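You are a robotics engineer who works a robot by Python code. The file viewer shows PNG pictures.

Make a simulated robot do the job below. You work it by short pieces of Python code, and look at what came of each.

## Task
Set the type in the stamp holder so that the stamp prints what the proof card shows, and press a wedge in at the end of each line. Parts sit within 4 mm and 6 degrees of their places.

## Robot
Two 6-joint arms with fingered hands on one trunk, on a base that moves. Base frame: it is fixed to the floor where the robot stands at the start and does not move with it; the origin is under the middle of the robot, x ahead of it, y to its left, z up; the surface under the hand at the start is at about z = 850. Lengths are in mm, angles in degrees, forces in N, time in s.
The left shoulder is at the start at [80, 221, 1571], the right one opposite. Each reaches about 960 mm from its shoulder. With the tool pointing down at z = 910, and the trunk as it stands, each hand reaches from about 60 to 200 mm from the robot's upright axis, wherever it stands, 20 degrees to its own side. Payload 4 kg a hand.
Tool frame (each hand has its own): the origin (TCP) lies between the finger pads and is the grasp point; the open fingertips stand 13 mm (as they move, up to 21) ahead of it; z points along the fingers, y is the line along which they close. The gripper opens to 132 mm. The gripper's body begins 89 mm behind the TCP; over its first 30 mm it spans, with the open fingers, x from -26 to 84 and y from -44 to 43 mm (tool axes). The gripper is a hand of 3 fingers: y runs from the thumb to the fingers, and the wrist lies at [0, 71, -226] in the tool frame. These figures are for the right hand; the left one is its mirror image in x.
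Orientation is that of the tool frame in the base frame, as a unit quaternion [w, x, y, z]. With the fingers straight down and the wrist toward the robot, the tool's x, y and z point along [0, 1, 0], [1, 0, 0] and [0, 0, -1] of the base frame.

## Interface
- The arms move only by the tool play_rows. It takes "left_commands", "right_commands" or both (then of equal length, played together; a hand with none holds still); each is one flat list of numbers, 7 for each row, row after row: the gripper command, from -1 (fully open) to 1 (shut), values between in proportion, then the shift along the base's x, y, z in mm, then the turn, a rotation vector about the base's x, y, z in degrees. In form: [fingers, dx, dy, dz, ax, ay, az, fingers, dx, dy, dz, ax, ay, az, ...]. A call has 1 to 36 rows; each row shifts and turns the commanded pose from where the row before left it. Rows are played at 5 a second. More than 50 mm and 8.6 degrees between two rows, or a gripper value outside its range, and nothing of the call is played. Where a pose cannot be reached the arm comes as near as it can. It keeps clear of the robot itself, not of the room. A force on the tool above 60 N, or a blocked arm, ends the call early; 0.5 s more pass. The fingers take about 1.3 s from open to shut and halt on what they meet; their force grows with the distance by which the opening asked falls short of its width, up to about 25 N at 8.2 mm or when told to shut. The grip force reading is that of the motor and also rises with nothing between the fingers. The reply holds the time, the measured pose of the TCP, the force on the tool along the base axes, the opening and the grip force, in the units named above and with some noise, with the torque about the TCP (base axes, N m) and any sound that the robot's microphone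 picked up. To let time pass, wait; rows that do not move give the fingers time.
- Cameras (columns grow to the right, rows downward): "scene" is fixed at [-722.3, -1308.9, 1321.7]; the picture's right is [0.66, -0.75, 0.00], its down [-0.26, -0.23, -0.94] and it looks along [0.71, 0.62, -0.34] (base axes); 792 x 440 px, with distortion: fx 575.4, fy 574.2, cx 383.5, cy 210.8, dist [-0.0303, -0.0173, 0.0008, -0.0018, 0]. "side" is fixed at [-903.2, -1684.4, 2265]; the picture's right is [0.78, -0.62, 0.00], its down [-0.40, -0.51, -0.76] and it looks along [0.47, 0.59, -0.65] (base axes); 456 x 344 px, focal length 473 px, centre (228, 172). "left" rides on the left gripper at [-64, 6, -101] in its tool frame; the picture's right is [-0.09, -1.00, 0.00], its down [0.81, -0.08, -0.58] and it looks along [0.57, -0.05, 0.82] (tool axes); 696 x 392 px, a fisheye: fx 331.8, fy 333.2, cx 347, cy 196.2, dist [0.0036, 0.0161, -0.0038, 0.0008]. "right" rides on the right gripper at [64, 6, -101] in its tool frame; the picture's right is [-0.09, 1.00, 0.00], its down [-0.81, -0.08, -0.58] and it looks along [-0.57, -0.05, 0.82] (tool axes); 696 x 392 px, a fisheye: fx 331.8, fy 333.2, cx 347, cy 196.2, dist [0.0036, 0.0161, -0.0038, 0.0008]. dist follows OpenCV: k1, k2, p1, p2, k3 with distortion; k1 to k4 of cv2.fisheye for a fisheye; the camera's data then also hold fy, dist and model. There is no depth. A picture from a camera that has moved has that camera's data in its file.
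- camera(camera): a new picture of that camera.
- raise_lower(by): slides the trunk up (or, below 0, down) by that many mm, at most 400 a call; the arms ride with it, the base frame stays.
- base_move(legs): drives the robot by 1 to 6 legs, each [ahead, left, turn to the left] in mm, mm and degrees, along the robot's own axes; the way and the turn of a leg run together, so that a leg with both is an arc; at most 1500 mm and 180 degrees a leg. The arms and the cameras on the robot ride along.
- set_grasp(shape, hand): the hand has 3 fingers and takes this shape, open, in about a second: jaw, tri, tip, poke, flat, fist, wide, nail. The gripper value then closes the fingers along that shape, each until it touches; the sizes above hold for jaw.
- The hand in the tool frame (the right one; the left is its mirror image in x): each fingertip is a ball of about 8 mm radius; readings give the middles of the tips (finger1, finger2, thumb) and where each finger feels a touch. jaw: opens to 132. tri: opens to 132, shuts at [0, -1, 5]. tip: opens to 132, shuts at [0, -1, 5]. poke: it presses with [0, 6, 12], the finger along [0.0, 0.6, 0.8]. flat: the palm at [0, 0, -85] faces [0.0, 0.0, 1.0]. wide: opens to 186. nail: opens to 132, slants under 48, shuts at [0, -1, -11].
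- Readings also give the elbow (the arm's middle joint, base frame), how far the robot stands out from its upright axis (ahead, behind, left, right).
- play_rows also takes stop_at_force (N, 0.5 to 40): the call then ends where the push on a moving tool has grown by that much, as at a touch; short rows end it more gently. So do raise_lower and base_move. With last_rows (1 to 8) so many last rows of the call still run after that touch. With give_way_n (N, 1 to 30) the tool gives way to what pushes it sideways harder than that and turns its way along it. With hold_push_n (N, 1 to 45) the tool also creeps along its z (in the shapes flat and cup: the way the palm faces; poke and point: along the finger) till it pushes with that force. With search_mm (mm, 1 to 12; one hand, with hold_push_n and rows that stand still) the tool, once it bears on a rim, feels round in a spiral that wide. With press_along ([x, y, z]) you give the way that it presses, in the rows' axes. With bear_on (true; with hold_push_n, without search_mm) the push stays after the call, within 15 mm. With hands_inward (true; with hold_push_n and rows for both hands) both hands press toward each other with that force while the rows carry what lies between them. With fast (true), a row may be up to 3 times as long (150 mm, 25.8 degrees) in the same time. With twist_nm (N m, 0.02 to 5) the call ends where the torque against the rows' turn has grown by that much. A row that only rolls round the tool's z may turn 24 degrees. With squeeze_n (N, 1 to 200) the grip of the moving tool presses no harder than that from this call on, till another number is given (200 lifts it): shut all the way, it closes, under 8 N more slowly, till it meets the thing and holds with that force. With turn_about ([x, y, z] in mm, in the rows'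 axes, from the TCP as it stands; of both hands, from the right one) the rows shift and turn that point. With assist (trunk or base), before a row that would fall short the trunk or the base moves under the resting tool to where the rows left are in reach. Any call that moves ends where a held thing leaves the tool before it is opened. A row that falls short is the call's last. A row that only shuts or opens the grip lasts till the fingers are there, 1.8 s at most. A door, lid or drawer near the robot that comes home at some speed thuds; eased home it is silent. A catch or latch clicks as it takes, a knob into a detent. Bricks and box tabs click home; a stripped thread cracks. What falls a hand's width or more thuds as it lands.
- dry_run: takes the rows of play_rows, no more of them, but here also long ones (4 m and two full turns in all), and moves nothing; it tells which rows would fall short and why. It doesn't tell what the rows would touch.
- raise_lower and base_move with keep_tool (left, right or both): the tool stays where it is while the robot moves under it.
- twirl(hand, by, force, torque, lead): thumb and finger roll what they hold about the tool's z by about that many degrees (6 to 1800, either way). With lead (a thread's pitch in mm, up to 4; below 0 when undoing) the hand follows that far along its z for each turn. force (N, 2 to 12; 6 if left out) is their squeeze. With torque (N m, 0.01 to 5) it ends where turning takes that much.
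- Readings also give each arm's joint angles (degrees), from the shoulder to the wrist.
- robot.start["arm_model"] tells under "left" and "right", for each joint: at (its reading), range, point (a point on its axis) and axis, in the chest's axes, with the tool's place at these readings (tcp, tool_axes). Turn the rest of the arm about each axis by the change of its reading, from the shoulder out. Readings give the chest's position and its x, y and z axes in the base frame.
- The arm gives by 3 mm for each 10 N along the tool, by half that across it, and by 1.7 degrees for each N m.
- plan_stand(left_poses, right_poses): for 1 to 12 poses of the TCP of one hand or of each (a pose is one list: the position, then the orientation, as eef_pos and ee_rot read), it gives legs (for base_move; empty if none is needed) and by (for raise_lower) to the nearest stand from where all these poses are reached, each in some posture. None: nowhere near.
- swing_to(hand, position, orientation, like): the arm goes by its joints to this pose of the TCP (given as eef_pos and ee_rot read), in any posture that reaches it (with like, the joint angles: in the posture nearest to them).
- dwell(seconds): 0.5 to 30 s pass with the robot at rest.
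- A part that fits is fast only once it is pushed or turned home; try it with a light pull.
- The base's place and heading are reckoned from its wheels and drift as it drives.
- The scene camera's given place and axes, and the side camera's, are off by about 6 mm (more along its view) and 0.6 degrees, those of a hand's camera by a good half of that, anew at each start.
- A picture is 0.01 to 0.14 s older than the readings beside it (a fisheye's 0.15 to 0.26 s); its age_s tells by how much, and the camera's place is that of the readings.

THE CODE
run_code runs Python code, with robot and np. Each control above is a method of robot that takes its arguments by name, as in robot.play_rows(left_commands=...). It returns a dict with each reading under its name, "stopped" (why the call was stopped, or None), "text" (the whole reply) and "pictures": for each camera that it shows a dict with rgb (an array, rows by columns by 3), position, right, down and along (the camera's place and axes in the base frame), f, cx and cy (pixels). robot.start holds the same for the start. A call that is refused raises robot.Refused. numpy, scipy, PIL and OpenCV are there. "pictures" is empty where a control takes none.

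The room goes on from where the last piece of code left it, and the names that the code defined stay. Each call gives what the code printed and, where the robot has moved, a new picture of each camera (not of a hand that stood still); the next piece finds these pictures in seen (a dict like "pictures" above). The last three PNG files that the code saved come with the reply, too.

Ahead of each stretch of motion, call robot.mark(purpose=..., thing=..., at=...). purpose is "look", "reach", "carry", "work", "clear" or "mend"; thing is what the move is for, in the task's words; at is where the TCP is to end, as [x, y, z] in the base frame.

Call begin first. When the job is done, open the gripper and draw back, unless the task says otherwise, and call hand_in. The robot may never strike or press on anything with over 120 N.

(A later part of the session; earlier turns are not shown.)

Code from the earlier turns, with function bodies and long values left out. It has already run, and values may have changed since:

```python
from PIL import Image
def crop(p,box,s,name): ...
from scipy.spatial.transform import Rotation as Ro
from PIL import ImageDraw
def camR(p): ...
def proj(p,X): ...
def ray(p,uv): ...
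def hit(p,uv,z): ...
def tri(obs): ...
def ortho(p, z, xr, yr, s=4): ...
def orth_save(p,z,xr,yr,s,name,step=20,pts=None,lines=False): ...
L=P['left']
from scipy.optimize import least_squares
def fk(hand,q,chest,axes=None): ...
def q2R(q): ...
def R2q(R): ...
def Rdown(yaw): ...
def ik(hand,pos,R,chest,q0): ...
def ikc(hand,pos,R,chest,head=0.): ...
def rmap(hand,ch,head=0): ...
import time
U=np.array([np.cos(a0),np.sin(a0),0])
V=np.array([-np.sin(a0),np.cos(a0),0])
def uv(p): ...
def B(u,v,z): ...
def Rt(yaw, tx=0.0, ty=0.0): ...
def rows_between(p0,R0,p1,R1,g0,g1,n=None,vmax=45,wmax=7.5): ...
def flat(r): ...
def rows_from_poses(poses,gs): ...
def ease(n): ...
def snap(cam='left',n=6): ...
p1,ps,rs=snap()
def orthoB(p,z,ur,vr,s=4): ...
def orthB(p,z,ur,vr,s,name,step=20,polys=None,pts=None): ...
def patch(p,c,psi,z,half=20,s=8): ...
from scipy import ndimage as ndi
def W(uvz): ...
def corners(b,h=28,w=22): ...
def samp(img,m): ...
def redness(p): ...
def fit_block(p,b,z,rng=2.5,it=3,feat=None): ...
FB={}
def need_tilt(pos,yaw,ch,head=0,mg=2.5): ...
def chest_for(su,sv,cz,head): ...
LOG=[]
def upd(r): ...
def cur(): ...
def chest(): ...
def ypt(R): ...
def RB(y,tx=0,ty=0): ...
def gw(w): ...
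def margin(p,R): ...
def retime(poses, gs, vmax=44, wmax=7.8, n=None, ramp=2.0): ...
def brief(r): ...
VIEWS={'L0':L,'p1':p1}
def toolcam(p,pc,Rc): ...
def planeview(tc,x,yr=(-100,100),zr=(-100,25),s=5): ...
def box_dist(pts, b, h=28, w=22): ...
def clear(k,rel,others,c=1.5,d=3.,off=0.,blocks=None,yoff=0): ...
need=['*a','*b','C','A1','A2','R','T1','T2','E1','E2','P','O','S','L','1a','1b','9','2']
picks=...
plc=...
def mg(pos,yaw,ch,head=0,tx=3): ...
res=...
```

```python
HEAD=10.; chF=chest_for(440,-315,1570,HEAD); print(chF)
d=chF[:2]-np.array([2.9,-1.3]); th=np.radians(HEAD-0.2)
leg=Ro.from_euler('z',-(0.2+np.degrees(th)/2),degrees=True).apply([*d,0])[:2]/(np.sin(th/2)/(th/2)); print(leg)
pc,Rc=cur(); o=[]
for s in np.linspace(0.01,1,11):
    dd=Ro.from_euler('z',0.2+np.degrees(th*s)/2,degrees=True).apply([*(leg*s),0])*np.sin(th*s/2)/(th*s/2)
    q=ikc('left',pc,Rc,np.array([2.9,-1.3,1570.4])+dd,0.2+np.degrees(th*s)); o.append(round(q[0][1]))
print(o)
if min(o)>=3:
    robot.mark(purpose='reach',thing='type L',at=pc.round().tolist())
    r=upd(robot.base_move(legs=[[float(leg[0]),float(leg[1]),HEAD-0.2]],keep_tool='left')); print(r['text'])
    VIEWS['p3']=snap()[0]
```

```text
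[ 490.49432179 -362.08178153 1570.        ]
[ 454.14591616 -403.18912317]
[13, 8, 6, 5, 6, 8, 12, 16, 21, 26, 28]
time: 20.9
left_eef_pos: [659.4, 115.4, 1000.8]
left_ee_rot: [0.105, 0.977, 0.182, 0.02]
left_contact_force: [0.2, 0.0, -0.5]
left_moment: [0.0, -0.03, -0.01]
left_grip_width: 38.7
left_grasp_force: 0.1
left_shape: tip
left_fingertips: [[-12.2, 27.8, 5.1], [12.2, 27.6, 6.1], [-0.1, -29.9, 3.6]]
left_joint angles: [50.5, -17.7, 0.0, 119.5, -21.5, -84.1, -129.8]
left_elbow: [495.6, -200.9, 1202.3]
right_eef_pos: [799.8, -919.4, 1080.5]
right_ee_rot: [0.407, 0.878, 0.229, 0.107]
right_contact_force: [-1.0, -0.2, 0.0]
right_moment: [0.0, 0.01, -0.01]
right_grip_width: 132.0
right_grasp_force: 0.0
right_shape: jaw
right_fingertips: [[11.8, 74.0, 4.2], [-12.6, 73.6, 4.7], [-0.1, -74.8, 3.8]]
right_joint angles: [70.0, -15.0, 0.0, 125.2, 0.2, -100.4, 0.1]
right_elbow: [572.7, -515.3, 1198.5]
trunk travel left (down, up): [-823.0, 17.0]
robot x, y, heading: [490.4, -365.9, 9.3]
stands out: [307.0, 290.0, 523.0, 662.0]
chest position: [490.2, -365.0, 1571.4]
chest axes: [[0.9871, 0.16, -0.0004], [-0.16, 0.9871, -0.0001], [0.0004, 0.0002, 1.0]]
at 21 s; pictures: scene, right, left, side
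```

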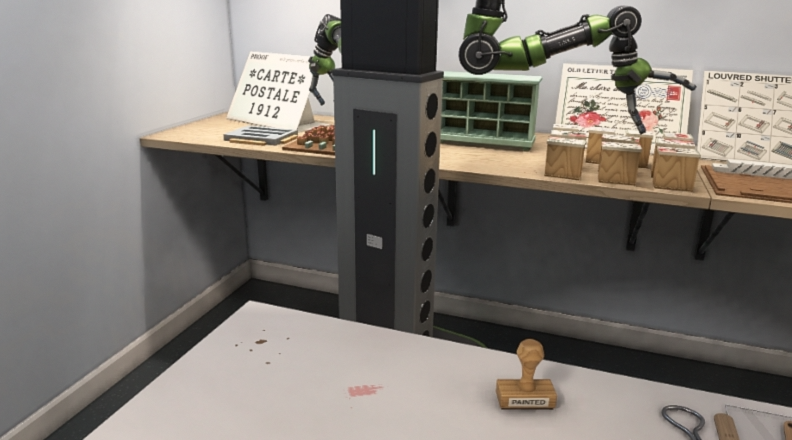

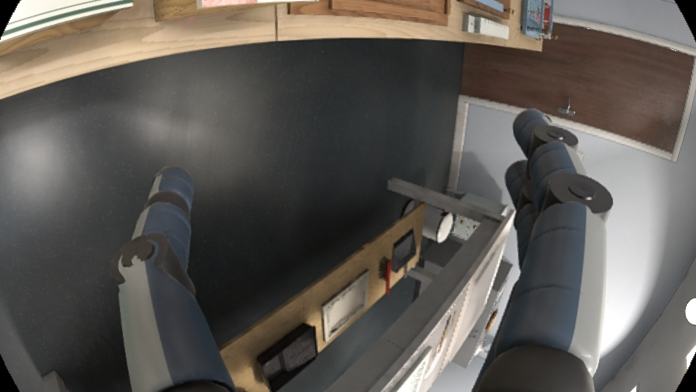

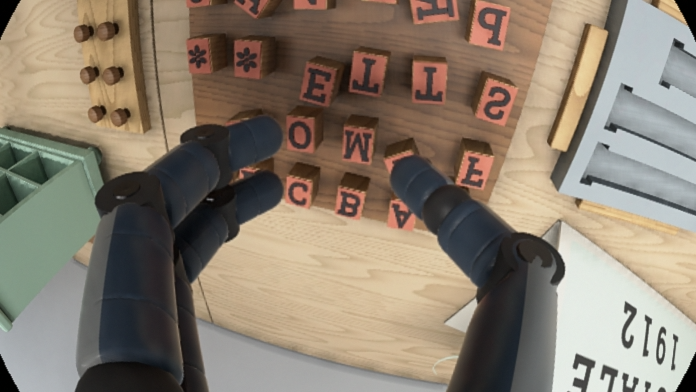

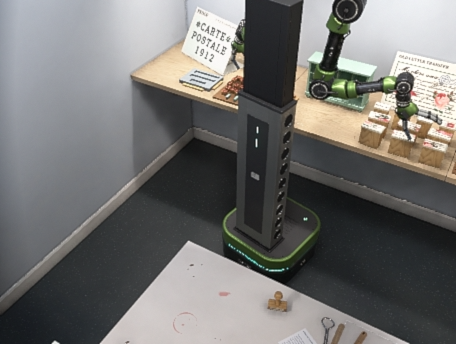

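```python
import scipy.sparse as sp
BM=np.array([U,V,[0,0,1.]])   # base -> bench
# ---- dims
DN=['one','bh','bw','zb','zt','dep','pitch','cw','l7','l4','nl','nw','oW','oL','oR']
D=dict(one=1.,bh=27.8,bw=21.8,zb=887.,zt=872.,dep=12.,pitch=50.,cw=29.,l7=172.,l4=103.5,nl=12.,nw=37.5,oW=164.,oL=112.,oR=101.)
def lin(**k):
    v=np.zeros(len(DN))
    for a,b in k.items(): v[DN.index(a)]=b
    return v
def dv(): return np.array([D[k] for k in DN])
def block_edges():
    cs=[np.array([lin(bh=a/2),lin(bw=b/2),lin(zb=1)]) for a,b in ((1,1),(1,-1),(-1,-1),(-1,1))]
    return [(cs[k],cs[(k+1)%4],[(1,0),(0,-1),(-1,0),(0,1)][k],'blk') for k in range(4)]
def holder_edges():
    E=[]; Z=lin(zt=1)
    def pt(a,b): return np.array([a,b,Z])
    for i,(pp,l) in enumerate(((1,'l7'),(0,'l7'),(-1,'l4'))):
        c=lin(pitch=pp); bl=lin(**{l:.5}); br=-bl; bn=br+lin(nl=1); h=lin(cw=.5); hn=lin(nw=.5)
        # normal points from top surface into the hole
        E+=[(pt(c+h,bl),pt(c+h,bn),(-1,0),'ch'),(pt(c-h,bl),pt(c-h,bn),(1,0),'ch'),(pt(c+h,bl),pt(c-h,bl),(0,-1),'ch'),(pt(c+hn,br),pt(c-hn,br),(0,1),'ch'),
            (pt(c+hn,br),pt(c+hn,bn),(-1,0),'ch'),(pt(c-hn,br),pt(c-hn,bn),(1,0),'ch'),(pt(c+hn,bn),pt(c+h,bn),(0,-1),'ch'),(pt(c-hn,bn),pt(c-h,bn),(0,-1),'ch')]
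    a=lin(oW=.5); l=lin(oL=1); rr_=lin(oR=-1)
    E+=[(pt(a,l),pt(a,rr_),(1,0),'out'),(pt(-a,l),pt(-a,rr_),(-1,0),'out'),(pt(a,l),pt(-a,l),(0,1),'out'),(pt(a,rr_),pt(-a,rr_),(0,-1),'out')]
    return E
BE=block_edges(); HE=holder_edges()
def l2w(o,loc):
    c,s=np.cos(np.radians(o[2])),np.sin(np.radians(o[2])); loc=np.asarray(loc,float)
    return np.stack([o[0]+c*loc[...,0]-s*loc[...,1],o[1]+s*loc[...,0]+c*loc[...,1],loc[...,2]],-1)
K0={k:L[k] for k in('f','fy','cx','cy','dist')}
def pcam(c):
    r_=np.hypot(c[...,0],c[...,1]); th=np.arctan2(r_,c[...,2]); k=K0['dist']; t2=th*th
    s=th*(1+t2*(k[0]+t2*(k[1]+t2*(k[2]+t2*k[3]))))/np.maximum(r_,1e-9)
    return np.stack([c[...,0]*s*K0['f']+K0['cx'],c[...,1]*s*K0['fy']+K0['cy']],-1)
# nominal camera in tool
CT=np.array([-64,6,-101.]); CRt=camR({'right':[-0.0936,-0.9957,0.0],'down':[0.8134,-0.0767,-0.5766],'along':[0.574,-0.0537,0.817]})
class View:
    def __init__(s,p,w,grp=1,tool=None):
        s.p=p; s.w=w; s.grp=grp; f=p['rgb'].astype(np.float32); s.f=f
        s.red=f[...,0]-f[...,1]; s.lum=f.mean(2); s.blue=f[...,2]
        s.c0=BM@p['position']; s.R0=camR(p)@BM.T; s.c=s.c0.copy(); s.R=s.R0.copy(); s.meas=[]; s.tool=tool; s.blocks=None
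    def pr(s,X): return pcam((np.asarray(X,float)-s.c)@s.R.T)
    def asp(s):
        q=dict(s.p); q['position']=BM.T@s.c; M=s.R@BM; q['right'],q['down'],q['along']=M; return q
for nm,p,pos,q in [('L0',L,robot.start['left_eef_pos'],robot.start['left_ee_rot']),('p1',p1,[635.2,19.2,997.0],[0.108,0.553,0.811,0.158]),('p2',VIEWS['p2'],LOG[0]['left_eef_pos'],LOG[0]['left_ee_rot']),('p3',VIEWS['p3'],LOG[1]['left_eef_pos'],LOG[1]['left_ee_rot'])]:
    t_=toolcam(p,np.array(pos),q2R(q)); print(nm,t_['position'].round(2),t_['right'].round(4),t_['along'].round(4))
```

```text
L0 [-65.26   7.76 -99.77] [-0.0932 -0.9957 -0.0021] [ 0.5741 -0.0556  0.8168]
p1 [-64.23   5.65 -99.54] [-9.260e-02 -9.958e-01 -2.000e-04] [ 0.573  -0.0534  0.8178]
p2 [-63.15   6.19 -99.44] [-9.360e-02 -9.957e-01  4.000e-04] [ 0.574  -0.0537  0.817 ]
p3 [-64.75   6.95 -98.74] [-0.0933 -0.9957 -0.0016] [ 0.5706 -0.0548  0.8194]
at 21 s; pictures: none, as the robot has not moved
```

```python
HE_=dict(t=np.zeros(3),r=np.zeros(3))   # camera correction, in camera axes
def finger_caps(w):
    yt=w/2+8; caps=[]
    k=(w-40)/92.
    for x in(-12,12):
        J=[(x,yt,5),(x,yt+14-16*k,-15-4*k),(x,yt+23-31*k,-46-2*k),(x,28,-98)]
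        caps+=[(J[0],J[1],8.6),(J[1],J[2],10.5),(J[2],J[3],12.5),((x-9,J[1][1],J[1][2]),(x+9,J[1][1],J[1][2]),8.5)]
    J=[(0,-yt,3.5),(0,-yt-11+12*k,-13-4*k),(0,-yt-27+36*k,-44-3*k),(0,-28,-98)]
    caps+=[(J[0],J[1],8.6),(J[1],J[2],10.5),(J[2],J[3],12.5),((-10,J[2][1],J[2][2]),(10,J[2][1],J[2][2]),11)]
    return caps
_g=np.stack(np.meshgrid(np.arange(696.),np.arange(392.)),-1)
def rays_cam(px):
    u=(px[...,0]-K0['cx'])/K0['f']; v=(px[...,1]-K0['cy'])/K0['fy']; td=np.maximum(np.hypot(u,v),1e-9); th=td.copy(); k=K0['dist']
    for _ in range(12): t2=th*th; th=td/(1+t2*(k[0]+t2*(k[1]+t2*(k[2]+t2*k[3]))))
    return np.stack([u/td*np.sin(th),v/td*np.sin(th),np.cos(th)],-1)
RAYS=rays_cam(_g); CTrue=np.array([-64,2.,-100.]); CRtrue=CRt.copy(); _fm={}
def finger_mask(w,grow=1.5):
    key=(round(w),grow,tuple(CTrue.round(1)))
    if key not in _fm:
        Dr=RAYS@CRtrue; m=np.zeros((392,696),bool)
        for a,b,rad in finger_caps(round(w)):
            for t in np.linspace(0,1,9):
                c=np.array(a)*(1-t)+np.array(b)*t-CTrue; dd=Dr@c
                m|=(c@c-dd*dd<(rad+grow)**2)&(dd>0)
        m|=np.hypot(_g[...,0]-347,_g[...,1]-196)>362
        _fm[key]=m
    return _fm[key]
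def occluded(c,X,boxes):
    # boxes: list of (pose,(ha,hb),z0,z1)
    occ=np.zeros(len(X),bool)
    for o,(ha,hb),z0,z1 in boxes:
        cs,sn=np.cos(np.radians(o[2])),np.sin(np.radians(o[2])); M=np.array([[cs,sn,0],[-sn,cs,0],[0,0,1]]); off=np.array([o[0],o[1],(z0+z1)/2])
        a=(X-off)@M.T; d=(c-X)@M.T; hs=np.array([ha,hb,(z1-z0)/2])
        with np.errstate(divide='ignore',invalid='ignore'): t1=(-hs-a)/d; t2=(hs-a)/d
        lo=np.minimum(t1,t2).max(1); hi=np.maximum(t1,t2).min(1); occ|=(lo<hi)&(hi>1e-3)
    return occ
def edge_search(v,X,T,N,F,rng,minstr,tl=1.0):
    # X points, T tangents, N outward normals (3D). F falls along N. returns px, normal, strength, ok
    x=v.pr(X); tx=v.pr(X+T*.2)-x; sc_=np.linalg.norm(tx,axis=1,keepdims=True)/.2; tx/=np.linalg.norm(tx,axis=1,keepdims=True)
    n=np.c_[-tx[:,1],tx[:,0]]; nn=((v.pr(X+N*.2)-x)*n).sum(1); n*=np.sign(nn)[:,None]
    ds=np.arange(-rng-2,rng+2.01,.25); ts=np.linspace(-1,1,7)
    q=x[:,None,None]+ds[None,:,None,None]*n[:,None,None]+(ts[None,None,:,None]*tl*sc_[:,None,None])*tx[:,None,None]
    pr_=samp(F,q).mean(2); bad=np.isnan(pr_).any(1); pr_=np.nan_to_num(pr_)
    g=-ndi.gaussian_filter1d(pr_,2.5,axis=1,order=1,mode='nearest')*4; gi=g[:,8:-8]; i=gi.argmax(1); ok=(~bad)&(i>0)&(i<gi.shape[1]-1); i=i+8; ar=np.arange(len(X))
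    a,b,c=g[ar,i-1],g[ar,i],g[ar,i+1]; off=ds[i]+.25*.5*(a-c)/np.minimum(a-2*b+c,-1e-6)
    ok&=b>minstr
    return x+off[:,None]*n,n,b,ok,abs(nn)/.2
def unmasked(m,px):
    i=np.clip(px[:,1].round().astype(int),0,391); j=np.clip(px[:,0].round().astype(int),0,695); return ~m[i,j]
HP=np.array([623.7,129.5,-1.]); BP={k:np.array(b,float) for k,b in FB.items()}
def measure(v,rng=3,blocks=None,extra_boxes=(),holder=True,mask=None):
    d=dv(); m=finger_mask(v.w) if mask is None else mask; out=[]
    blocks=list(BP) if blocks is None else blocks
    for k in blocks+(['H'] if holder else []):
        o=HP if k=='H' else BP[k]; As=[];Ts=[];Ns=[];kinds=[]
        for a,b,nrm,kind in (HE if k=='H' else BE):
            ln=np.linalg.norm((b-a)@d); n_=max(1,int((ln-3)/(5 if k=='H' else 3.5)))
            if ln<6: continue
            for f in (np.linspace(2.5,ln-2.5,n_)/ln if n_>1 else [.5]):
                As.append(a+(b-a)*f); Ts.append((b-a)@d/ln); Ns.append([*nrm,0]); kinds.append(kind)
        As=np.array(As); X=l2w(o,As@d); T=l2w([0,0,o[2]],np.array(Ts)); N=l2w([0,0,o[2]],np.array(Ns,float)); kinds=np.array(kinds)
        cz=(X-v.c)@v.R.T
        if (cz[:,2]<20).all(): continue
        if k=='H':
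            px,n,st,ok,ppm=edge_search(v,X,T,N,v.blue,rng,3,tl=1.5)
            # visible wall width in px
            vis=((v.pr(X-[0,0,D['dep']])-v.pr(X))*n).sum(1)
            ok&=~((vis>-.5)&(vis<2.5)); ok&=ppm>.7
            bx=list(extra_boxes)
            if bx: ok&=~occluded(v.c,X+N*1.2,bx)&~occluded(v.c,X-N*1.2,bx)
            ok&=~((kinds=='out')&(vis<0))
        else:
            px,n,st,ok,ppm=edge_search(v,X,T,N,v.red,rng,5)
            ok&=ppm>.7
            ok&=np.nan_to_num(samp(v.red,px-1.5*n))>38
            if extra_boxes: ok&=~occluded(v.c,X+N*.8,[b for b in extra_boxes if b[3]>D['zb']+1])
        ok&=unmasked(m,px+2*n)&unmasked(m,px-2*n)&(cz[:,2]>20)
        if ok.sum(): out.append((k,As[ok],px[ok],n[ok]))
    v.meas=out; return sum(len(a[1]) for a in out)
def vres(v,c=None,R=None,d=None,bp=None,hp=None):
    c=v.c if c is None else c; R=v.R if R is None else R; d=dv() if d is None else d; bp=bp or BP; hp=HP if hp is None else hp
    return np.concatenate([((pcam((l2w(hp if k=='H' else bp[k],A@d)-c)@R.T)-px)*n).sum(1) for k,A,px,n in v.meas])
def fit_view(v,prior=(5,1.),sig=.3):
    c0,R0=v.c.copy(),v.R.copy()
    def f(x): return np.r_[vres(v,c0+x[:3],Ro.from_rotvec(np.radians(x[3:])).as_matrix()@R0)/sig,x[:3]/prior[0],x[3:]/prior[1]]
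    s=least_squares(f,np.zeros(6),loss='soft_l1',f_scale=1.5); v.c=c0+s.x[:3]; v.R=Ro.from_rotvec(np.radians(s.x[3:])).as_matrix()@R0
    return np.median(abs(vres(v)))
def overlay(v,name,s=2,box=None,extra=None):
    im=v.p['rgb'].copy(); m=finger_mask(v.w); e=m^ndi.binary_erosion(m); im[e]=(255,255,0)
    im=Image.fromarray(im).resize((696*s,392*s),Image.BICUBIC); dr=ImageDraw.Draw(im); d=dv()
    for k,A,px,n in v.meas:
        x=v.pr(l2w(HP if k=='H' else BP[k],A@d)); e=abs(((x-px)*n).sum(1))
        for q,ee in zip((px+.5)*s,e): dr.ellipse([q[0]-1,q[1]-1,q[0]+1,q[1]+1],fill=(0,255,0) if ee<.7 else (255,0,0))
    for pl in extra or []: dr.line([tuple(q) for q in (v.pr(pl)+.5)*s],fill=(0,255,255))
    if box: im=im.crop([b*s for b in box])
    im.save(name)
VW={'L0':View(L,132,0),'p1':View(p1,132,0),'p2':View(VIEWS['p2'],40,0),'p3':View(VIEWS['p3'],39,1)}
VW['p3'].c=VW['p2'].c+[0,2,0]; VW['p3'].R=VW['p2'].R.copy()
VW['p2'].c+= [0,0,0]
for k,v in VW.items():
    for rng in (9,5,3,2): n=measure(v,rng); e=fit_view(v)
    print(k,n,round(e,2),(v.c-v.c0).round(2),np.degrees(Ro.from_matrix(v.R@v.R0.T).as_rotvec()).round(2))
overlay(VW['p1'],'a.png'); overlay(VW['p3'],'b.png'); overlay(VW['L0'],'c.png')
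```

```text
L0 287 0.45 [ 4.9  -2.11 -5.05] [ 0.7  -0.72 -0.62]
p1 554 0.26 [0.38 0.18 0.74] [-0.07 -0.15  0.02]
p2 412 0.34 [ 6.19  4.4  -0.05] [-0.29  0.39  0.36]
p3 415 0.34 [ 0.67 12.49 -0.1 ] [-0.16  0.17  0.59]
at 21 s; pictures: a.png, b.png, c.png
```

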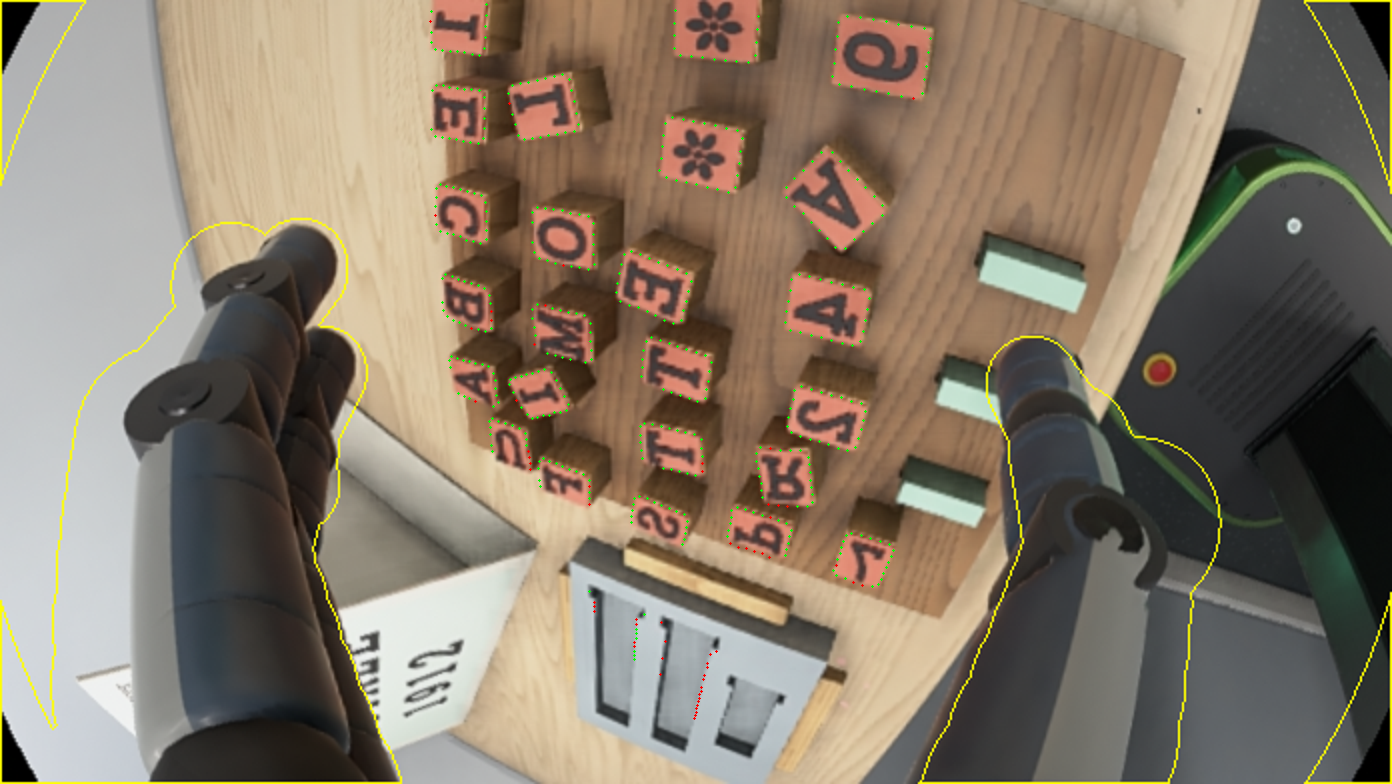

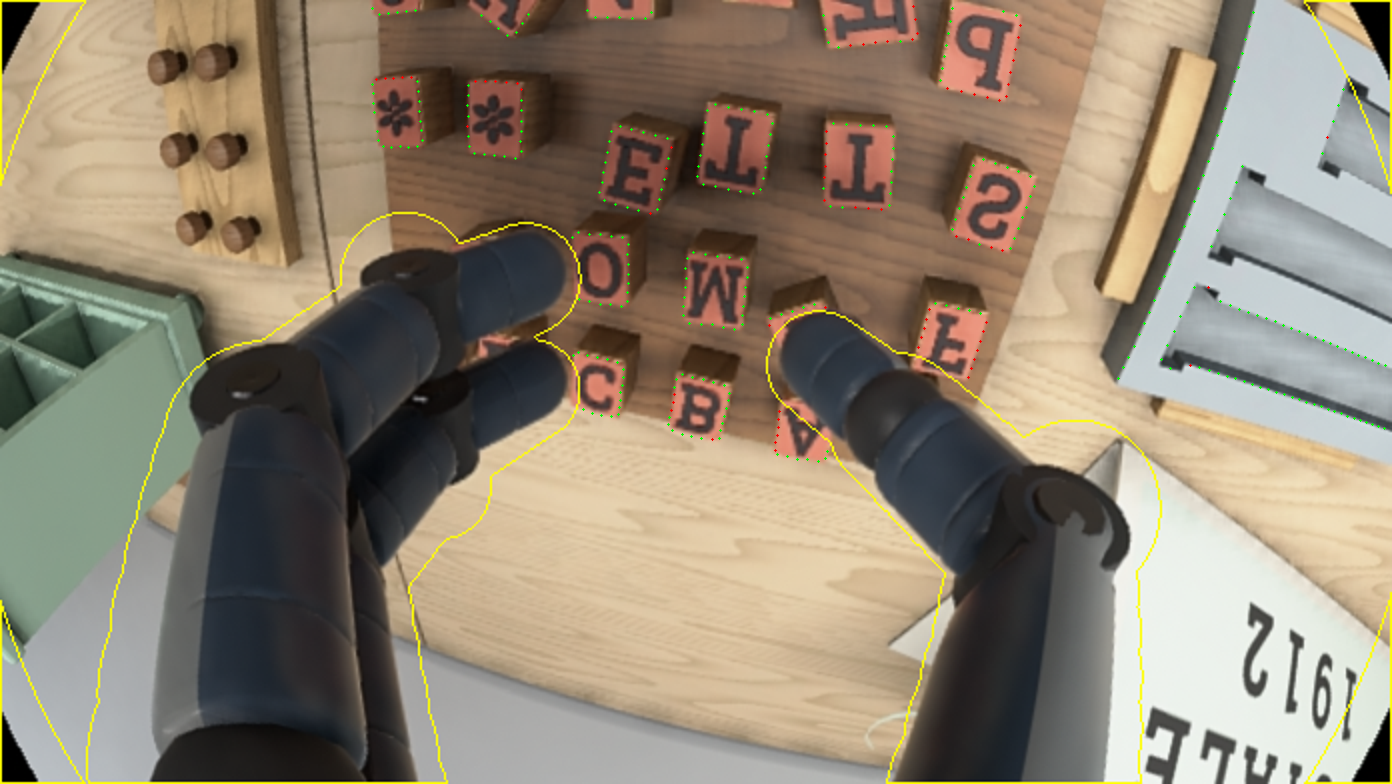

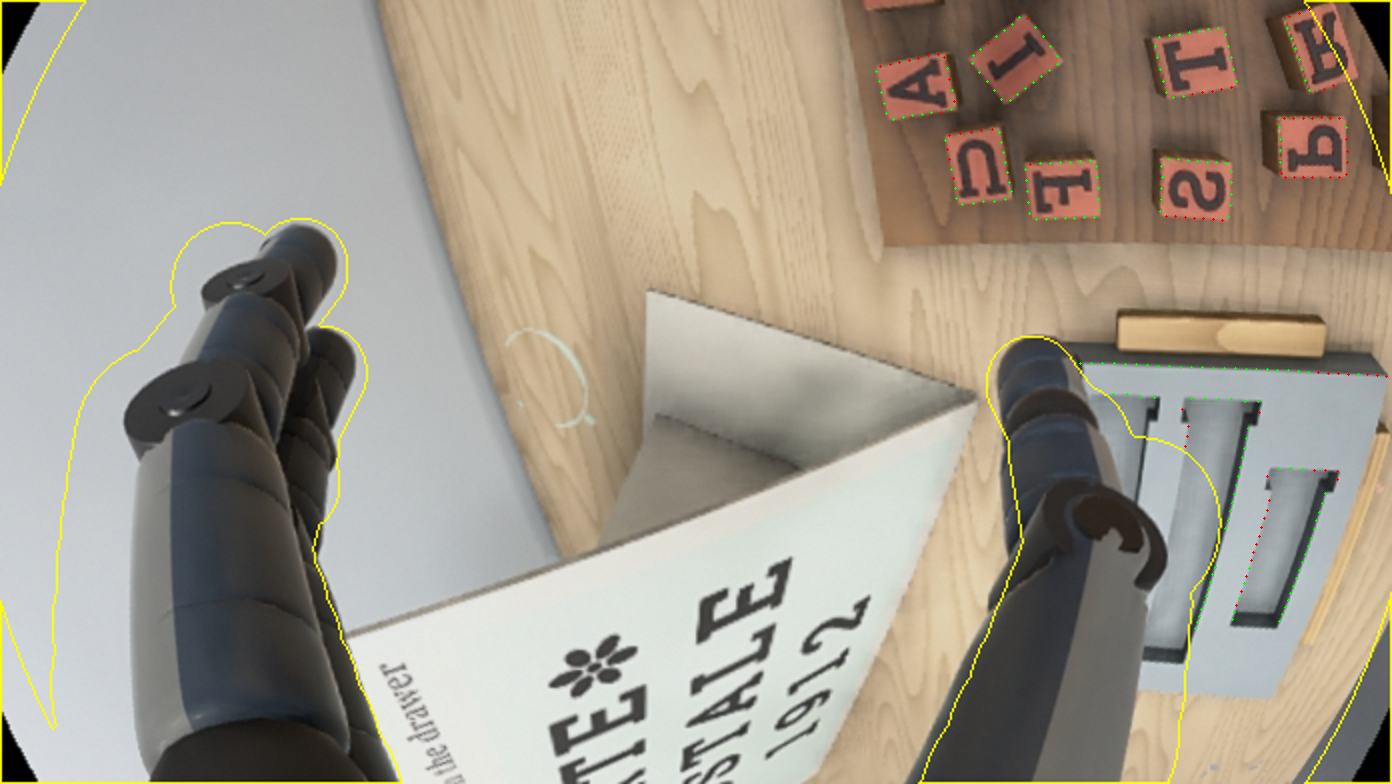

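```python
DRIFT=np.zeros(3); HEt=np.array([0,0,0.]); HEr=np.zeros(3)
DPRI={'bh':(27.8,1),'bw':(21.8,1),'zb':(887,10),'zt':(872,10),'dep':(12,.01),'pitch':(50,1),'cw':(29,1),'l7':(172,3),'l4':(103.5,3),'nl':(12,1),'nw':(37.5,1),'oW':(164,3),'oL':(112,4),'oR':(101,3)}
def rv(x): return Ro.from_rotvec(np.radians(x)).as_matrix()
def pred_pose(v,het=None,her=None,dr=None):
    het=HEt if het is None else het; her=HEr if her is None else her; dr=DRIFT if dr is None else dr
    c=v.c0+v.R0.T@het; R=rv(her)@v.R0
    if v.grp==0:
        Q=rv([0,0,dr[2]]); o=np.array([650,-100,0.]); c=Q@(c-o)+o+[dr[0],dr[1],0]; R=R@Q.T
    return c,R
def BA(views,sp_=0.5,sr=0.08,sig=.5,verbose=True,free_blocks=None):
    global HEt,HEr,DRIFT,HP
    vs=[VW[k] for k in views]; bk=[k for k in BP if any(m[0]==k for v in vs for m in v.meas)] if free_blocks is None else free_blocks; nd=len(DN)-1
    x0=np.r_[HEt,HEr,DRIFT,HP,dv()[1:],np.concatenate([BP[k] for k in bk]) if bk else [],np.zeros(6*len(vs))]; ib=12+nd; iv=ib+3*len(bk)
    base=[(v.c.copy(),v.R.copy()) for v in vs]; pm=np.array([DPRI[k][0] for k in DN[1:]]); psd=np.array([DPRI[k][1] for k in DN[1:]])
    bp0=np.concatenate([BP[k] for k in bk]) if bk else np.zeros(0)
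    def unp(x):
        bp=dict(BP); bp.update({k:x[ib+3*i:ib+3*i+3] for i,k in enumerate(bk)}); return np.r_[1,x[12:ib]],bp
    def pose(x,i): y=x[iv+6*i:iv+6*i+6]; return base[i][0]+y[:3],rv(y[3:])@base[i][1]
    def f(x,only=None):
        d,bp=unp(x); o=[]
        for i,v in enumerate(vs):
            c,R=pose(x,i); e=vres(v,c,R,d,bp,x[9:12])/sig; o.append(np.sign(e)*np.sqrt(2*(np.sqrt(1+e*e)-1)))
            cp,Rp=pred_pose(v,x[:3],x[3:6],x[6:9]); o.append((c-cp)/sp_); o.append(np.degrees(Ro.from_matrix(R@Rp.T).as_rotvec())/sr)
        return np.concatenate(o+[(x[12:ib]-pm)/psd,x[:3]/4,x[3:6]/.5,x[6:9]/[20,20,2],(x[ib:iv]-bp0)/30])
    # sparsity
    rows=[]; 
    for i,v in enumerate(vs):
        for k,A,px,n in v.meas:
            cols=list(range(12,ib))+list(range(iv+6*i,iv+6*i+6))+([9,10,11] if k=='H' else ([ib+3*bk.index(k)+j for j in range(3)] if k in bk else []))
            rows+=[cols]*len(A)
        rows+=[list(range(9))+list(range(iv+6*i,iv+6*i+6))]*6
    rows+=[[j] for j in range(12,ib)]+[[j] for j in range(9)]+[[j] for j in range(ib,iv)]
    S_=sp.lil_matrix((len(rows),len(x0)),dtype=int)
    for i,c in enumerate(rows): S_[i,c]=1
    from scipy.optimize._numdiff import approx_derivative,group_columns
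    S_=S_.tocsr(); gr=group_columns(S_)
    jac=lambda x: approx_derivative(f,x,method='2-point',abs_step=1e-4,sparsity=(S_,gr)).toarray()
    s=least_squares(f,x0,jac=jac,method='trf',tr_solver='exact',max_nfev=25,ftol=1e-5); x=s.x
    HEt,HEr,DRIFT,HP=x[:3].copy(),x[3:6].copy(),x[6:9].copy(),x[9:12].copy(); d,bp=unp(x)
    for k,val in zip(DN,d): D[k]=val
    for k in bk: BP[k]=bp[k].copy()
    for i,v in enumerate(vs): v.c,v.R=pose(x,i)
    if verbose:
        sd_=np.sqrt(np.diag(np.linalg.inv(s.jac.T@s.jac)))
        print('cam in tool',(CT+CRt.T@HEt).round(2),'HEt',HEt.round(2),sd_[:3].round(2),'HEr',HEr.round(2),sd_[3:6].round(2),'drift',DRIFT.round(2),'HP',HP.round(2))
        print({k:round(float(a),2) for k,a in D.items()})
        for k,v in zip(views,vs):
            cp,Rp=pred_pose(v); print('  ',k,len(vres(v)),round(np.median(abs(vres(v))),2),(v.c-cp).round(2),np.degrees(Ro.from_matrix(v.R@Rp.T).as_rotvec()).round(2))
t0=time.time()
for it in range(3):
    BA(list(VW),verbose=it==2)
    for v in VW.values(): measure(v,2.5 if it<1 else 1.5)
print(time.time()-t0)
```

```text
cam in tool [ -62.82    0.77 -102.41] HEt [ 5.1   2.17 -0.19] [1.25 1.41 2.82] HEr [ 0.02  0.44 -0.11] [0.09 0.12 0.17] drift [ 5.62 -8.51 -0.31] HP [630.48 122.07  -1.61]
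{'one': 1.0, 'bh': 27.7, 'bw': 21.58, 'zb': 887.07, 'zt': 873.75, 'dep': 12.0, 'pitch': 48.26, 'cw': 29.16, 'l7': 171.64, 'l4': 104.1, 'nl': 12.0, 'nw': 37.13, 'oW': 164.01, 'oL': 112.0, 'oR': 100.53}
   L0 289 0.12 [ 0.22  0.21 -0.59] [-0.01  0.13 -0.01]
   p1 555 0.2 [-0.14 -0.19  0.55] [ 0.03 -0.09  0.04]
   p2 454 0.1 [-0.07 -0.02  0.02] [-0.03  0.   -0.  ]
   p3 448 0.11 [0.01 0.01 0.02] [ 0.01 -0.03 -0.02]
2.8853578567504883
at 21 s; pictures: none, as the robot has not moved
```

```python
def fit_tip(v,px0,angs,r0=22,rng=5,show=None,rad=None):
    # circle (cone) fit on silhouette; angs: image angles in degrees
    c=np.array(px0,float); rr_=r0
    F=v.f[...,0]*1.0
    for it in range(3):
        pts=[]
        for a in np.radians(angs):
            n=np.array([np.cos(a),np.sin(a)]); t=np.array([-n[1],n[0]]); ds=np.arange(rr_-rng-2,rr_+rng+2,.25)
            q=c+ds[:,None,None]*n+np.linspace(-1,1,3)[None,:,None]*t; pr_=samp(F,q).mean(1)
            g=ndi.gaussian_filter1d(pr_,2.5,order=1,mode='nearest'); i=g[8:-8].argmax()+8
            if g[i]*4>8: pts.append(c+ds[i]*n)
        pts=np.array(pts); R_=rays_cam(pts)
        def f(x):
            dd=rays_cam(x[:2]); return (np.arccos(np.clip(R_@dd,-1,1))-(x[2] if rad is None else rad))*332
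        s=least_squares(f,[*c,rr_/332],loss='soft_l1',f_scale=.3,x_scale=[1,1,.003]); c=s.x[:2]; rr_=(s.x[2] if rad is None else rad)*332; rng=2.5
    return c,rr_,np.median(abs(s.fun)),pts
TIPS={}
for k,specs in {'p1':[((150,131),range(-130,60,6),19),((160,180),range(-100,40,6),17),((519,187),range(-200,-30,6),20)],
                'L0':[((150,131),range(-130,60,6),19),((160,180),range(-100,40,6),17),((519,187),range(-200,-30,6),20)],
                'p2':[((259,137),range(-100,70,6),22),((260,194),range(-100,60,6),21),((409,177),range(130,300,6),22)],
                'p3':[((261,137),range(-100,70,6),22),((262,194),range(-100,60,6),21),((412,177),range(130,300,6),22)]}.items():
    TIPS[k]=[fit_tip(VW[k],a,list(b),c) for a,b,c in specs]
    print(k,[(t[0].round(1).tolist(),round(t[1],1),round(t[2],2),len(t[3])) for t in TIPS[k]])
Rtrue=rv(HEr)@CRt
nom=np.array([[-12,74.2,4.8],[12,74.2,4.8],[0,-74.8,4.]])
def fcam(x): return np.concatenate([(pcam((nom-x)@Rtrue.T)-np.array([t[0] for t in TIPS[k]])).ravel() for k in('p1','L0')])
s=least_squares(fcam,CT); print('cam from open tips',s.x.round(2),s.fun.round(1)); Cc=s.x
print('radii open',[ (np.linalg.norm(nom[i]-Cc)*np.sin(TIPS['p1'][i][1]/332)).round(2) for i in range(3)])
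for k in('p2','p3'):
    for i,x in enumerate((-12,12,0)):
        dd=rays_cam(TIPS[k][i][0])@Rtrue; X=Cc+dd*(x-Cc[0])/dd[0]; print(k,X.round(2),'r',round(np.linalg.norm(X-Cc)*np.sin(TIPS[k][i][1]/332),2))
```

```text
p1 [([148.7, 132.7], np.float64(19.1), np.float64(0.11), 32), ([159.1, 182.6], np.float64(18.1), np.float64(0.16), 24), ([519.2, 189.7], np.float64(21.2), np.float64(0.17), 24)]
L0 [([148.6, 132.7], np.float64(19.1), np.float64(0.12), 32), ([159.1, 182.5], np.float64(18.1), np.float64(0.15), 24), ([520.1, 190.4], np.float64(22.2), np.float64(0.19), 27)]
p2 [([261.0, 137.2], np.float64(20.0), np.float64(0.17), 26), ([261.5, 191.0], np.float64(20.1), np.float64(0.16), 27), ([409.1, 178.8], np.float64(22.7), np.float64(0.14), 29)]
p3 [([262.1, 136.5], np.float64(20.2), np.float64(0.12), 29), ([263.3, 189.8], np.float64(19.7), np.float64(0.12), 27), ([411.8, 177.3], np.float64(22.2), np.float64(0.2), 29)]
cam from open tips [-62.54   1.25 -99.42] [-0.7 -0.3  0.7  1.8  0.4 -1.1 -0.6 -0.3  0.7  1.8 -0.5 -1.8]
radii open [np.float64(7.88), np.float64(8.03), np.float64(9.12)]
p2 [-12.    27.59   4.07] r 7.11
p2 [12.   28.95  5.59] r 7.96
p2 [  0.   -26.78   3.49] r 8.45
p3 [-12.    27.34   4.67] r 7.22
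p3 [12.   28.4   6.49] r 7.86
p3 [  0.   -28.04   4.76] r 8.34
at 21 s; pictures: none, as the robot has not moved
```

```python
CC=np.array([-62.5,1.0,-99.4]); CTrue=CC.copy(); HE0=np.array([5.3,2.0,1.2])
src=open('/dev/null').read()
import inspect
_oldBA=BA
# prior on the mount: re-centre by shifting the stored camera data once
def View2(p,w,grp=1):
    v=View(p,w,grp); v.c0=v.c0+v.R0.T@HE0; v.c,v.R=pred_pose(v); return v
for v in VW.values(): v.c0=v.c0+v.R0.T@HE0
HEt=HEt-HE0
BA(list(VW))
def tool_of(v,c=None,R=None):
    c=v.c if c is None else c; R=v.R if R is None else R
    Rt_=R.T@(rv(HEr)@CRt); return c-Rt_@CC,Rt_     # bench frame
def scan_z(v,o,segs,zs,F,sign=1):
    out=[]
    for z in zs:
        e=[]
        for a,b,n in segs:
            t=np.linspace(.2,.8,12)[:,None]; X=l2w(o,np.c_[np.array(a)*(1-t)+np.array(b)*t,np.full(12,z)])
            e.append(np.nanmean(samp(F,v.pr(X))))
        out.append(np.mean(e))
    g=ndi.gaussian_filter1d(np.array(out),3,order=1)*sign; return zs[g.argmax()]
zs=np.arange(855,870,.1)
for vn,k,seg in [('p3','S',((-14,-11),(-14,11))),('p3','F',((-14,-11),(-14,11))),('p3','B',((-14,-11),(-14,11))),('p3','*a',((-14,11),(14,11))),('p1','E2',((-14,-11),(14,-11))),('p1','T2',((-14,-11),(14,-11))),('p1','F',((-14,-11),(14,-11))),('p1','C',((-14,-11),(-14,11)))]:
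    print(vn,k,round(scan_z(VW[vn],BP[k],[(*seg,0)],zs,VW[vn].lum,-1),1))
for vn,seg in [('L0',((-14,D['l7']/2),(10,D['l7']/2))),('L0',((-48-14,D['l4']/2),(-48+14,D['l4']/2))),('p3',((48.26+14.58,-60),(48.26+14.58,20))),('p3',((14.58,-60),(14.58,0)))]:
    print('floor',vn,round(scan_z(VW[vn],HP,[(*seg,0)],zs,VW[vn].lum,-1),1))
print({k:b.round(1).tolist() for k,b in BP.items()})
```

```text
cam in tool [ -64.43    5.67 -101.02] HEt [ 0.37 -0.32 -0.25] [1.25 1.41 2.82] HEr [ 0.01  0.47 -0.15] [0.09 0.12 0.17] drift [ 5.68 -8.5  -0.31] HP [630.92 122.41  -1.67]
{'one': 1.0, 'bh': 27.71, 'bw': 21.59, 'zb': 885.65, 'zt': 872.33, 'dep': 12.0, 'pitch': 48.28, 'cw': 29.17, 'l7': 171.65, 'l4': 104.08, 'nl': 12.0, 'nw': 37.15, 'oW': 164.01, 'oL': 112.0, 'oR': 100.55}
   L0 289 0.12 [ 0.23  0.2  -0.56] [-0.01  0.13 -0.02]
   p1 554 0.2 [-0.11 -0.16  0.54] [ 0.03 -0.09  0.04]
   p2 454 0.1 [-0.12 -0.04  0.01] [-0.03  0.   -0.01]
   p3 448 0.11 [0.   0.01 0.01] [ 0.01 -0.03 -0.03]
p3 S 860.7
p3 F 860.9
p3 B 861.4
p3 *a 855.8
p1 E2 860.8
p1 T2 869.4
p1 F 860.9
p1 C 861.9
floor L0 859.6
floor L0 859.4
floor p3 860.0
floor p3 859.5
{'A1': [750.3, -103.1, 2.2], 'B': [749.1, -146.4, -4.1], 'C': [747.8, -189.6, -4.5], 'E1': [746.4, -232.7, -3.1], '1a': [745.1, -268.9, -4.4], 'U': [731.2, -69.6, 92.7], 'F': [699.4, -58.2, -0.0], '1b': [710.7, -108.7, 30.5], 'M': [696.9, -144.9, 1.3], 'O': [695.6, -188.0, 1.4], 'L': [704.8, -238.4, 14.5], 'S': [647.0, -56.7, -4.9], 'T1': [643.5, -102.8, 7.1], 'T2': [644.6, -143.3, -2.6], 'E2': [656.2, -176.5, -8.8], '*a': [642.0, -229.8, -1.9], '*b': [640.7, -273.0, 1.9], 'P': [598.9, -71.9, 180.3], 'R': [593.1, -107.6, 106.4], '2': [582.8, -141.4, -0.0], '4': [590.9, -184.9, 1.7], 'A2': [595.3, -223.6, 145.7], '9': [588.3, -271.5, 1.5], '7': [551.3, -75.4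, -90.2]}
at 21 s; pictures: none, as the robot has not moved
```

```python
D['dep']=12.6; DPRI['dep']=(12.6,.01)
def Rb(y,tx=0,ty=0): return Rt(y,tx,ty)            # in the bench frame
def yptb(R,near=0):
    a=Ro.from_matrix(Rdown(0).T@R).as_euler('ZXY',degrees=True); y=-a[0]; y=near+(y-near+180)%360-180
    return np.array([y,-a[1],a[2]])
def marg6(x): return margin(BM.T@x[:3],BM.T@Rb(*x[3:]))
def sstep(t): t=np.clip(t,0,1); return t*t*(3-2*t)
def trap(t,a=.28):
    t=np.clip(t,0,1); v=1/(1-a)
    return np.where(t<a,v*t*t/(2*a),np.where(t>1-a,1-v*(1-t)**2/(2*a),v*(t-a/2)))
def rows6(X,g):
    g=np.broadcast_to(g,len(X)-1)
    return [[float(g[i]),*(BM.T@(X[i+1][:3]-X[i][:3])),*(BM.T@np.degrees(Ro.from_matrix(Rb(*X[i+1][3:])@Rb(*X[i][3:]).T).as_rotvec()))] for i in range(len(X)-1)]
def rows_ok(rows,v=48.5,w=8.4):
    a=np.array(rows); return np.linalg.norm(a[:,1:4],axis=1).max()<=v and np.linalg.norm(a[:,4:],axis=1).max()<=w
def transfer(A,Bp,zc,up=3.,h0=2.,dn=3.,h1=1.2,mg_=4.):
    A=np.array(A,float); Bp=np.array(Bp,float)
    for n in range(int(np.ceil(max(h0+h1+2,up+dn-1,3))),80):
        t=np.arange(n+1.); h=trap((t-h0)/(n-h0-h1),min(.4,2.2/(n-h0-h1)))
        X=A+(Bp-A)*h[:,None]
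        X[:,2]=A[2]+(zc-A[2])*(sstep(t/up) if up else 0)+(Bp[2]-(zc if up else A[2]))*sstep((t-(n-dn))/dn if up else t/n)
        if not rows_ok(rows6(X,0)): continue
        need=np.zeros(n+1)
        for i in range(1,n):
            while marg6(X[i]+[0,0,0,0,need[i],0])<mg_ and need[i]<40: need[i]+=1
        if need.max()>0:
            env=np.max([need[j]-2.2*abs(t-j)**1.15 for j in range(n+1) if need[j]>0],0).clip(0)
            env=np.maximum(need,ndi.gaussian_filter1d(env,.8)); env*=np.minimum(1,np.minimum(t,n-t)/2.)**2 ; env=np.maximum(env,need); env[0]=env[-1]=0; X[:,4]+=env
        if rows_ok(rows6(X,0)): return X
def play(rows,dry=True,**k):
    rows=list(rows)
    while rows:
        m=len(rows) if len(rows)<=36 else int(np.ceil(len(rows)/np.ceil(len(rows)/36)))
        part,rows=rows[:m],rows[m:]
        r=upd(robot.play_rows(left_commands=flat(part),**k))
        if r['stopped']: break
    brief(r); return r
def dry(rows):
    rows=list(rows)
    if len(rows)>36:
        # merge pairs so that the whole path fits one dry run
        X=[]; 
        for i in range(0,len(rows),2):
            a=rows[i]; b=rows[i+1] if i+1<len(rows) else [a[0],0,0,0,0,0,0]
            X.append([b[0],*(np.array(a[1:4])+b[1:4]),*np.degrees((Ro.from_rotvec(np.radians(b[4:]))*Ro.from_rotvec(np.radians(a[4:]))).as_rotvec())])
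        rows=X
    t=robot.dry_run(left_commands=flat(rows))['text'].split('\n')[0]
    if not t.startswith('every row'): print('DRY:',t); return False
    return True
def pose6(v,near):
    p,R=tool_of(v); return np.r_[p,yptb(R,near)]
def mark(purpose,thing,x): robot.mark(purpose=purpose,thing=thing,at=(BM.T@np.array(x[:3])).round(1).tolist())
TX=2.
NOW=pose6(VW['p3'],-90); print(NOW.round(2), uv(cur()[0]))
def grasp_pose(k,yaw,d=3.8):
    b=BP[k]; y=b[2]+90*round((yaw-b[2])/90); return np.array([b[0],b[1],D['zb']-d+4.4,y,TX,0])
G=grasp_pose('L',-75); H=G+[0,0,24,0,0,0]
X=transfer(NOW,H,0,up=0,h0=0,h1=1,dn=5); print(X.round(1))
rows=rows6(X,gw(26))
if dry(rows):
    mark('reach','type L',H); play(rows)
    VW['hL']=View2(snap()[0],26)
```

```text
[ 6.54550e+02 -1.34360e+02  1.00008e+03 -9.04200e+01  1.21500e+01
 -1.80000e-01] [ 655.8 -134.3 1000.8]
[[ 6.5450e+02 -1.3440e+02  1.0001e+03 -9.0400e+01  1.2200e+01 -2.0000e-01]
 [ 6.5870e+02 -1.4300e+02  9.9340e+02 -8.9200e+01  1.1300e+01 -2.0000e-01]
 [ 6.7130e+02 -1.6900e+02  9.7680e+02 -8.5400e+01  8.8000e+00 -1.0000e-01]
 [ 6.8800e+02 -2.0370e+02  9.5520e+02 -8.0500e+01  5.4000e+00 -1.0000e-01]
 [ 7.0060e+02 -2.2970e+02  9.3350e+02 -7.6700e+01  2.8000e+00 -0.0000e+00]
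 [ 7.0480e+02 -2.3840e+02  9.1690e+02 -7.5500e+01  2.0000e+00  0.0000e+00]
 [ 7.0480e+02 -2.3840e+02  9.1030e+02 -7.5500e+01  2.0000e+00  0.0000e+00]]
t 23.2 stop None uvz [ 707.6 -238.4  910.5] ypt [-75.61   1.74   0.16] F [-0.2  0.5 -0.4] w 26.5 gf 0.1 tips [[-11.6, 20.3, 5.3], [12.4, 19.9, 5.7], [-0.2, -21.5, 4.3]] q [16.4, -15.4, 0.0, 101.6, -37.5, -93.2, -79.4]
at 23 s; pictures: scene, left, side
```

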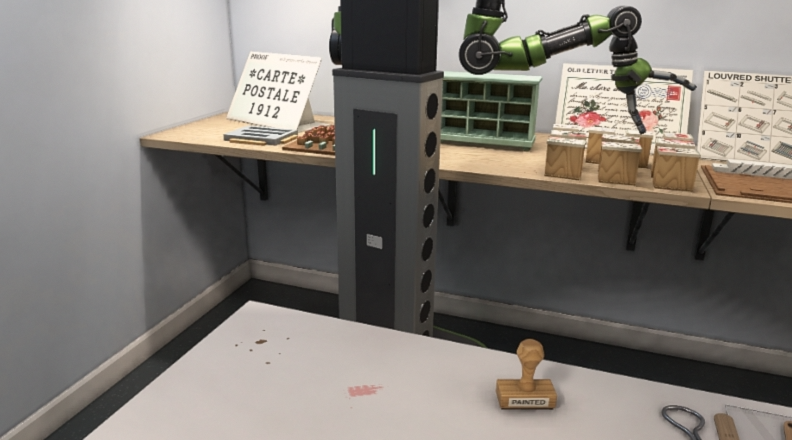

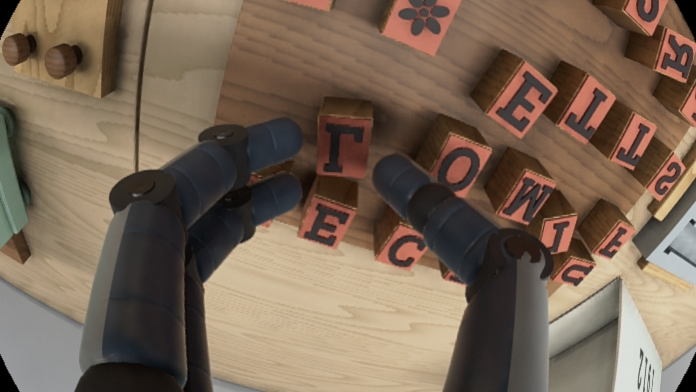

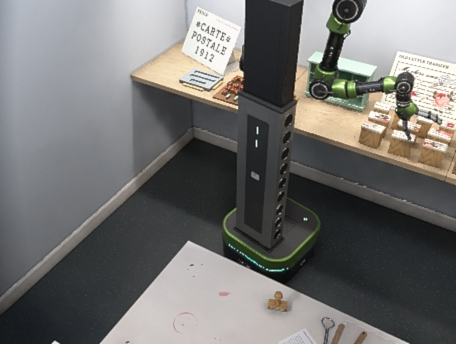

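```python
np.set_printoptions(suppress=True,linewidth=200)
def locate(v,**k):
    for rng in (8,4,2.5,2): n=measure(v,rng,**k); e=fit_view(v)
    cp,Rp=pred_pose(v); print('fit n',n,'med',round(e,2),'dc',(v.c-cp).round(2),'dr',np.degrees(Ro.from_matrix(v.R@Rp.T).as_rotvec()).round(2))
v=VW['hL']; locate(v); print(pose6(v,-75).round(2))
BA(list(VW)); print(pose6(v,-75).round(2), grasp_pose('L',-75).round(2))
def tips_seen(v,w):
    yt=w/2+8; nom=np.array([[-12,yt,5],[12,yt,5.5],[0,-yt,4.]]); Rt_=rv(HEr)@CRt; px=pcam((nom-CC)@Rt_.T); out=[]
    for i,(ang,r0) in enumerate(((range(-100,70,6),20),(range(-100,60,6),20),(range(130,300,6),22))):
        t=fit_tip(v,px[i],list(ang),r0); dd=rays_cam(t[0])@Rt_; out.append(np.r_[CC+dd*(nom[i,0]-CC[0])/dd[0],t[1],t[2]])
    return np.array(out)
print(tips_seen(v,26).round(2))
overlay(v,'a.png')
```

```text
fit n 283 med 0.21 dc [-2.44 -0.05 -1.37] dr [ 0.12 -0.06  0.15]
[ 704.77 -239.6   909.62  -75.54    1.78    0.05]
cam in tool [ -64.67    5.93 -101.19] HEt [ 0.13 -0.43 -0.54] [0.87 1.1  2.08] HEr [0.1  0.39 0.09] [0.06 0.09 0.13] drift [ 6.72 -8.53 -0.35] HP [630.92 121.63  -1.44]
{'one': 1.0, 'bh': 27.62, 'bw': 21.54, 'zb': 886.31, 'zt': 873.03, 'dep': 12.6, 'pitch': 48.18, 'cw': 29.11, 'l7': 171.56, 'l4': 104.21, 'nl': 12.0, 'nw': 37.08, 'oW': 164.02, 'oL': 112.0, 'oR': 100.47}
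   L0 289 0.11 [-0.06  0.54 -0.48] [-0.    0.1  -0.04]
   p1 554 0.19 [ 0.2  -0.41  0.87] [-0.   -0.1   0.01]
   p2 454 0.09 [-0.14 -0.14  0.16] [-0.03  0.02 -0.02]
   p3 448 0.1 [ 0.86 -0.09  0.11] [ 0.05  0.01 -0.07]
   hL 283 0.15 [-0.86  0.11 -0.65] [-0.01 -0.02  0.12]
[ 705.99 -239.91  910.37  -75.59    1.8    -0.08] [ 706.03 -238.52  886.91  -74.78    2.      0.  ]
[[-12.    19.71   3.83  20.67   0.2 ]
 [ 12.    20.21   5.72  18.74   0.19]
 [  0.   -21.6    4.07  22.51   0.1 ]]
at 23 s; pictures: a.png
```

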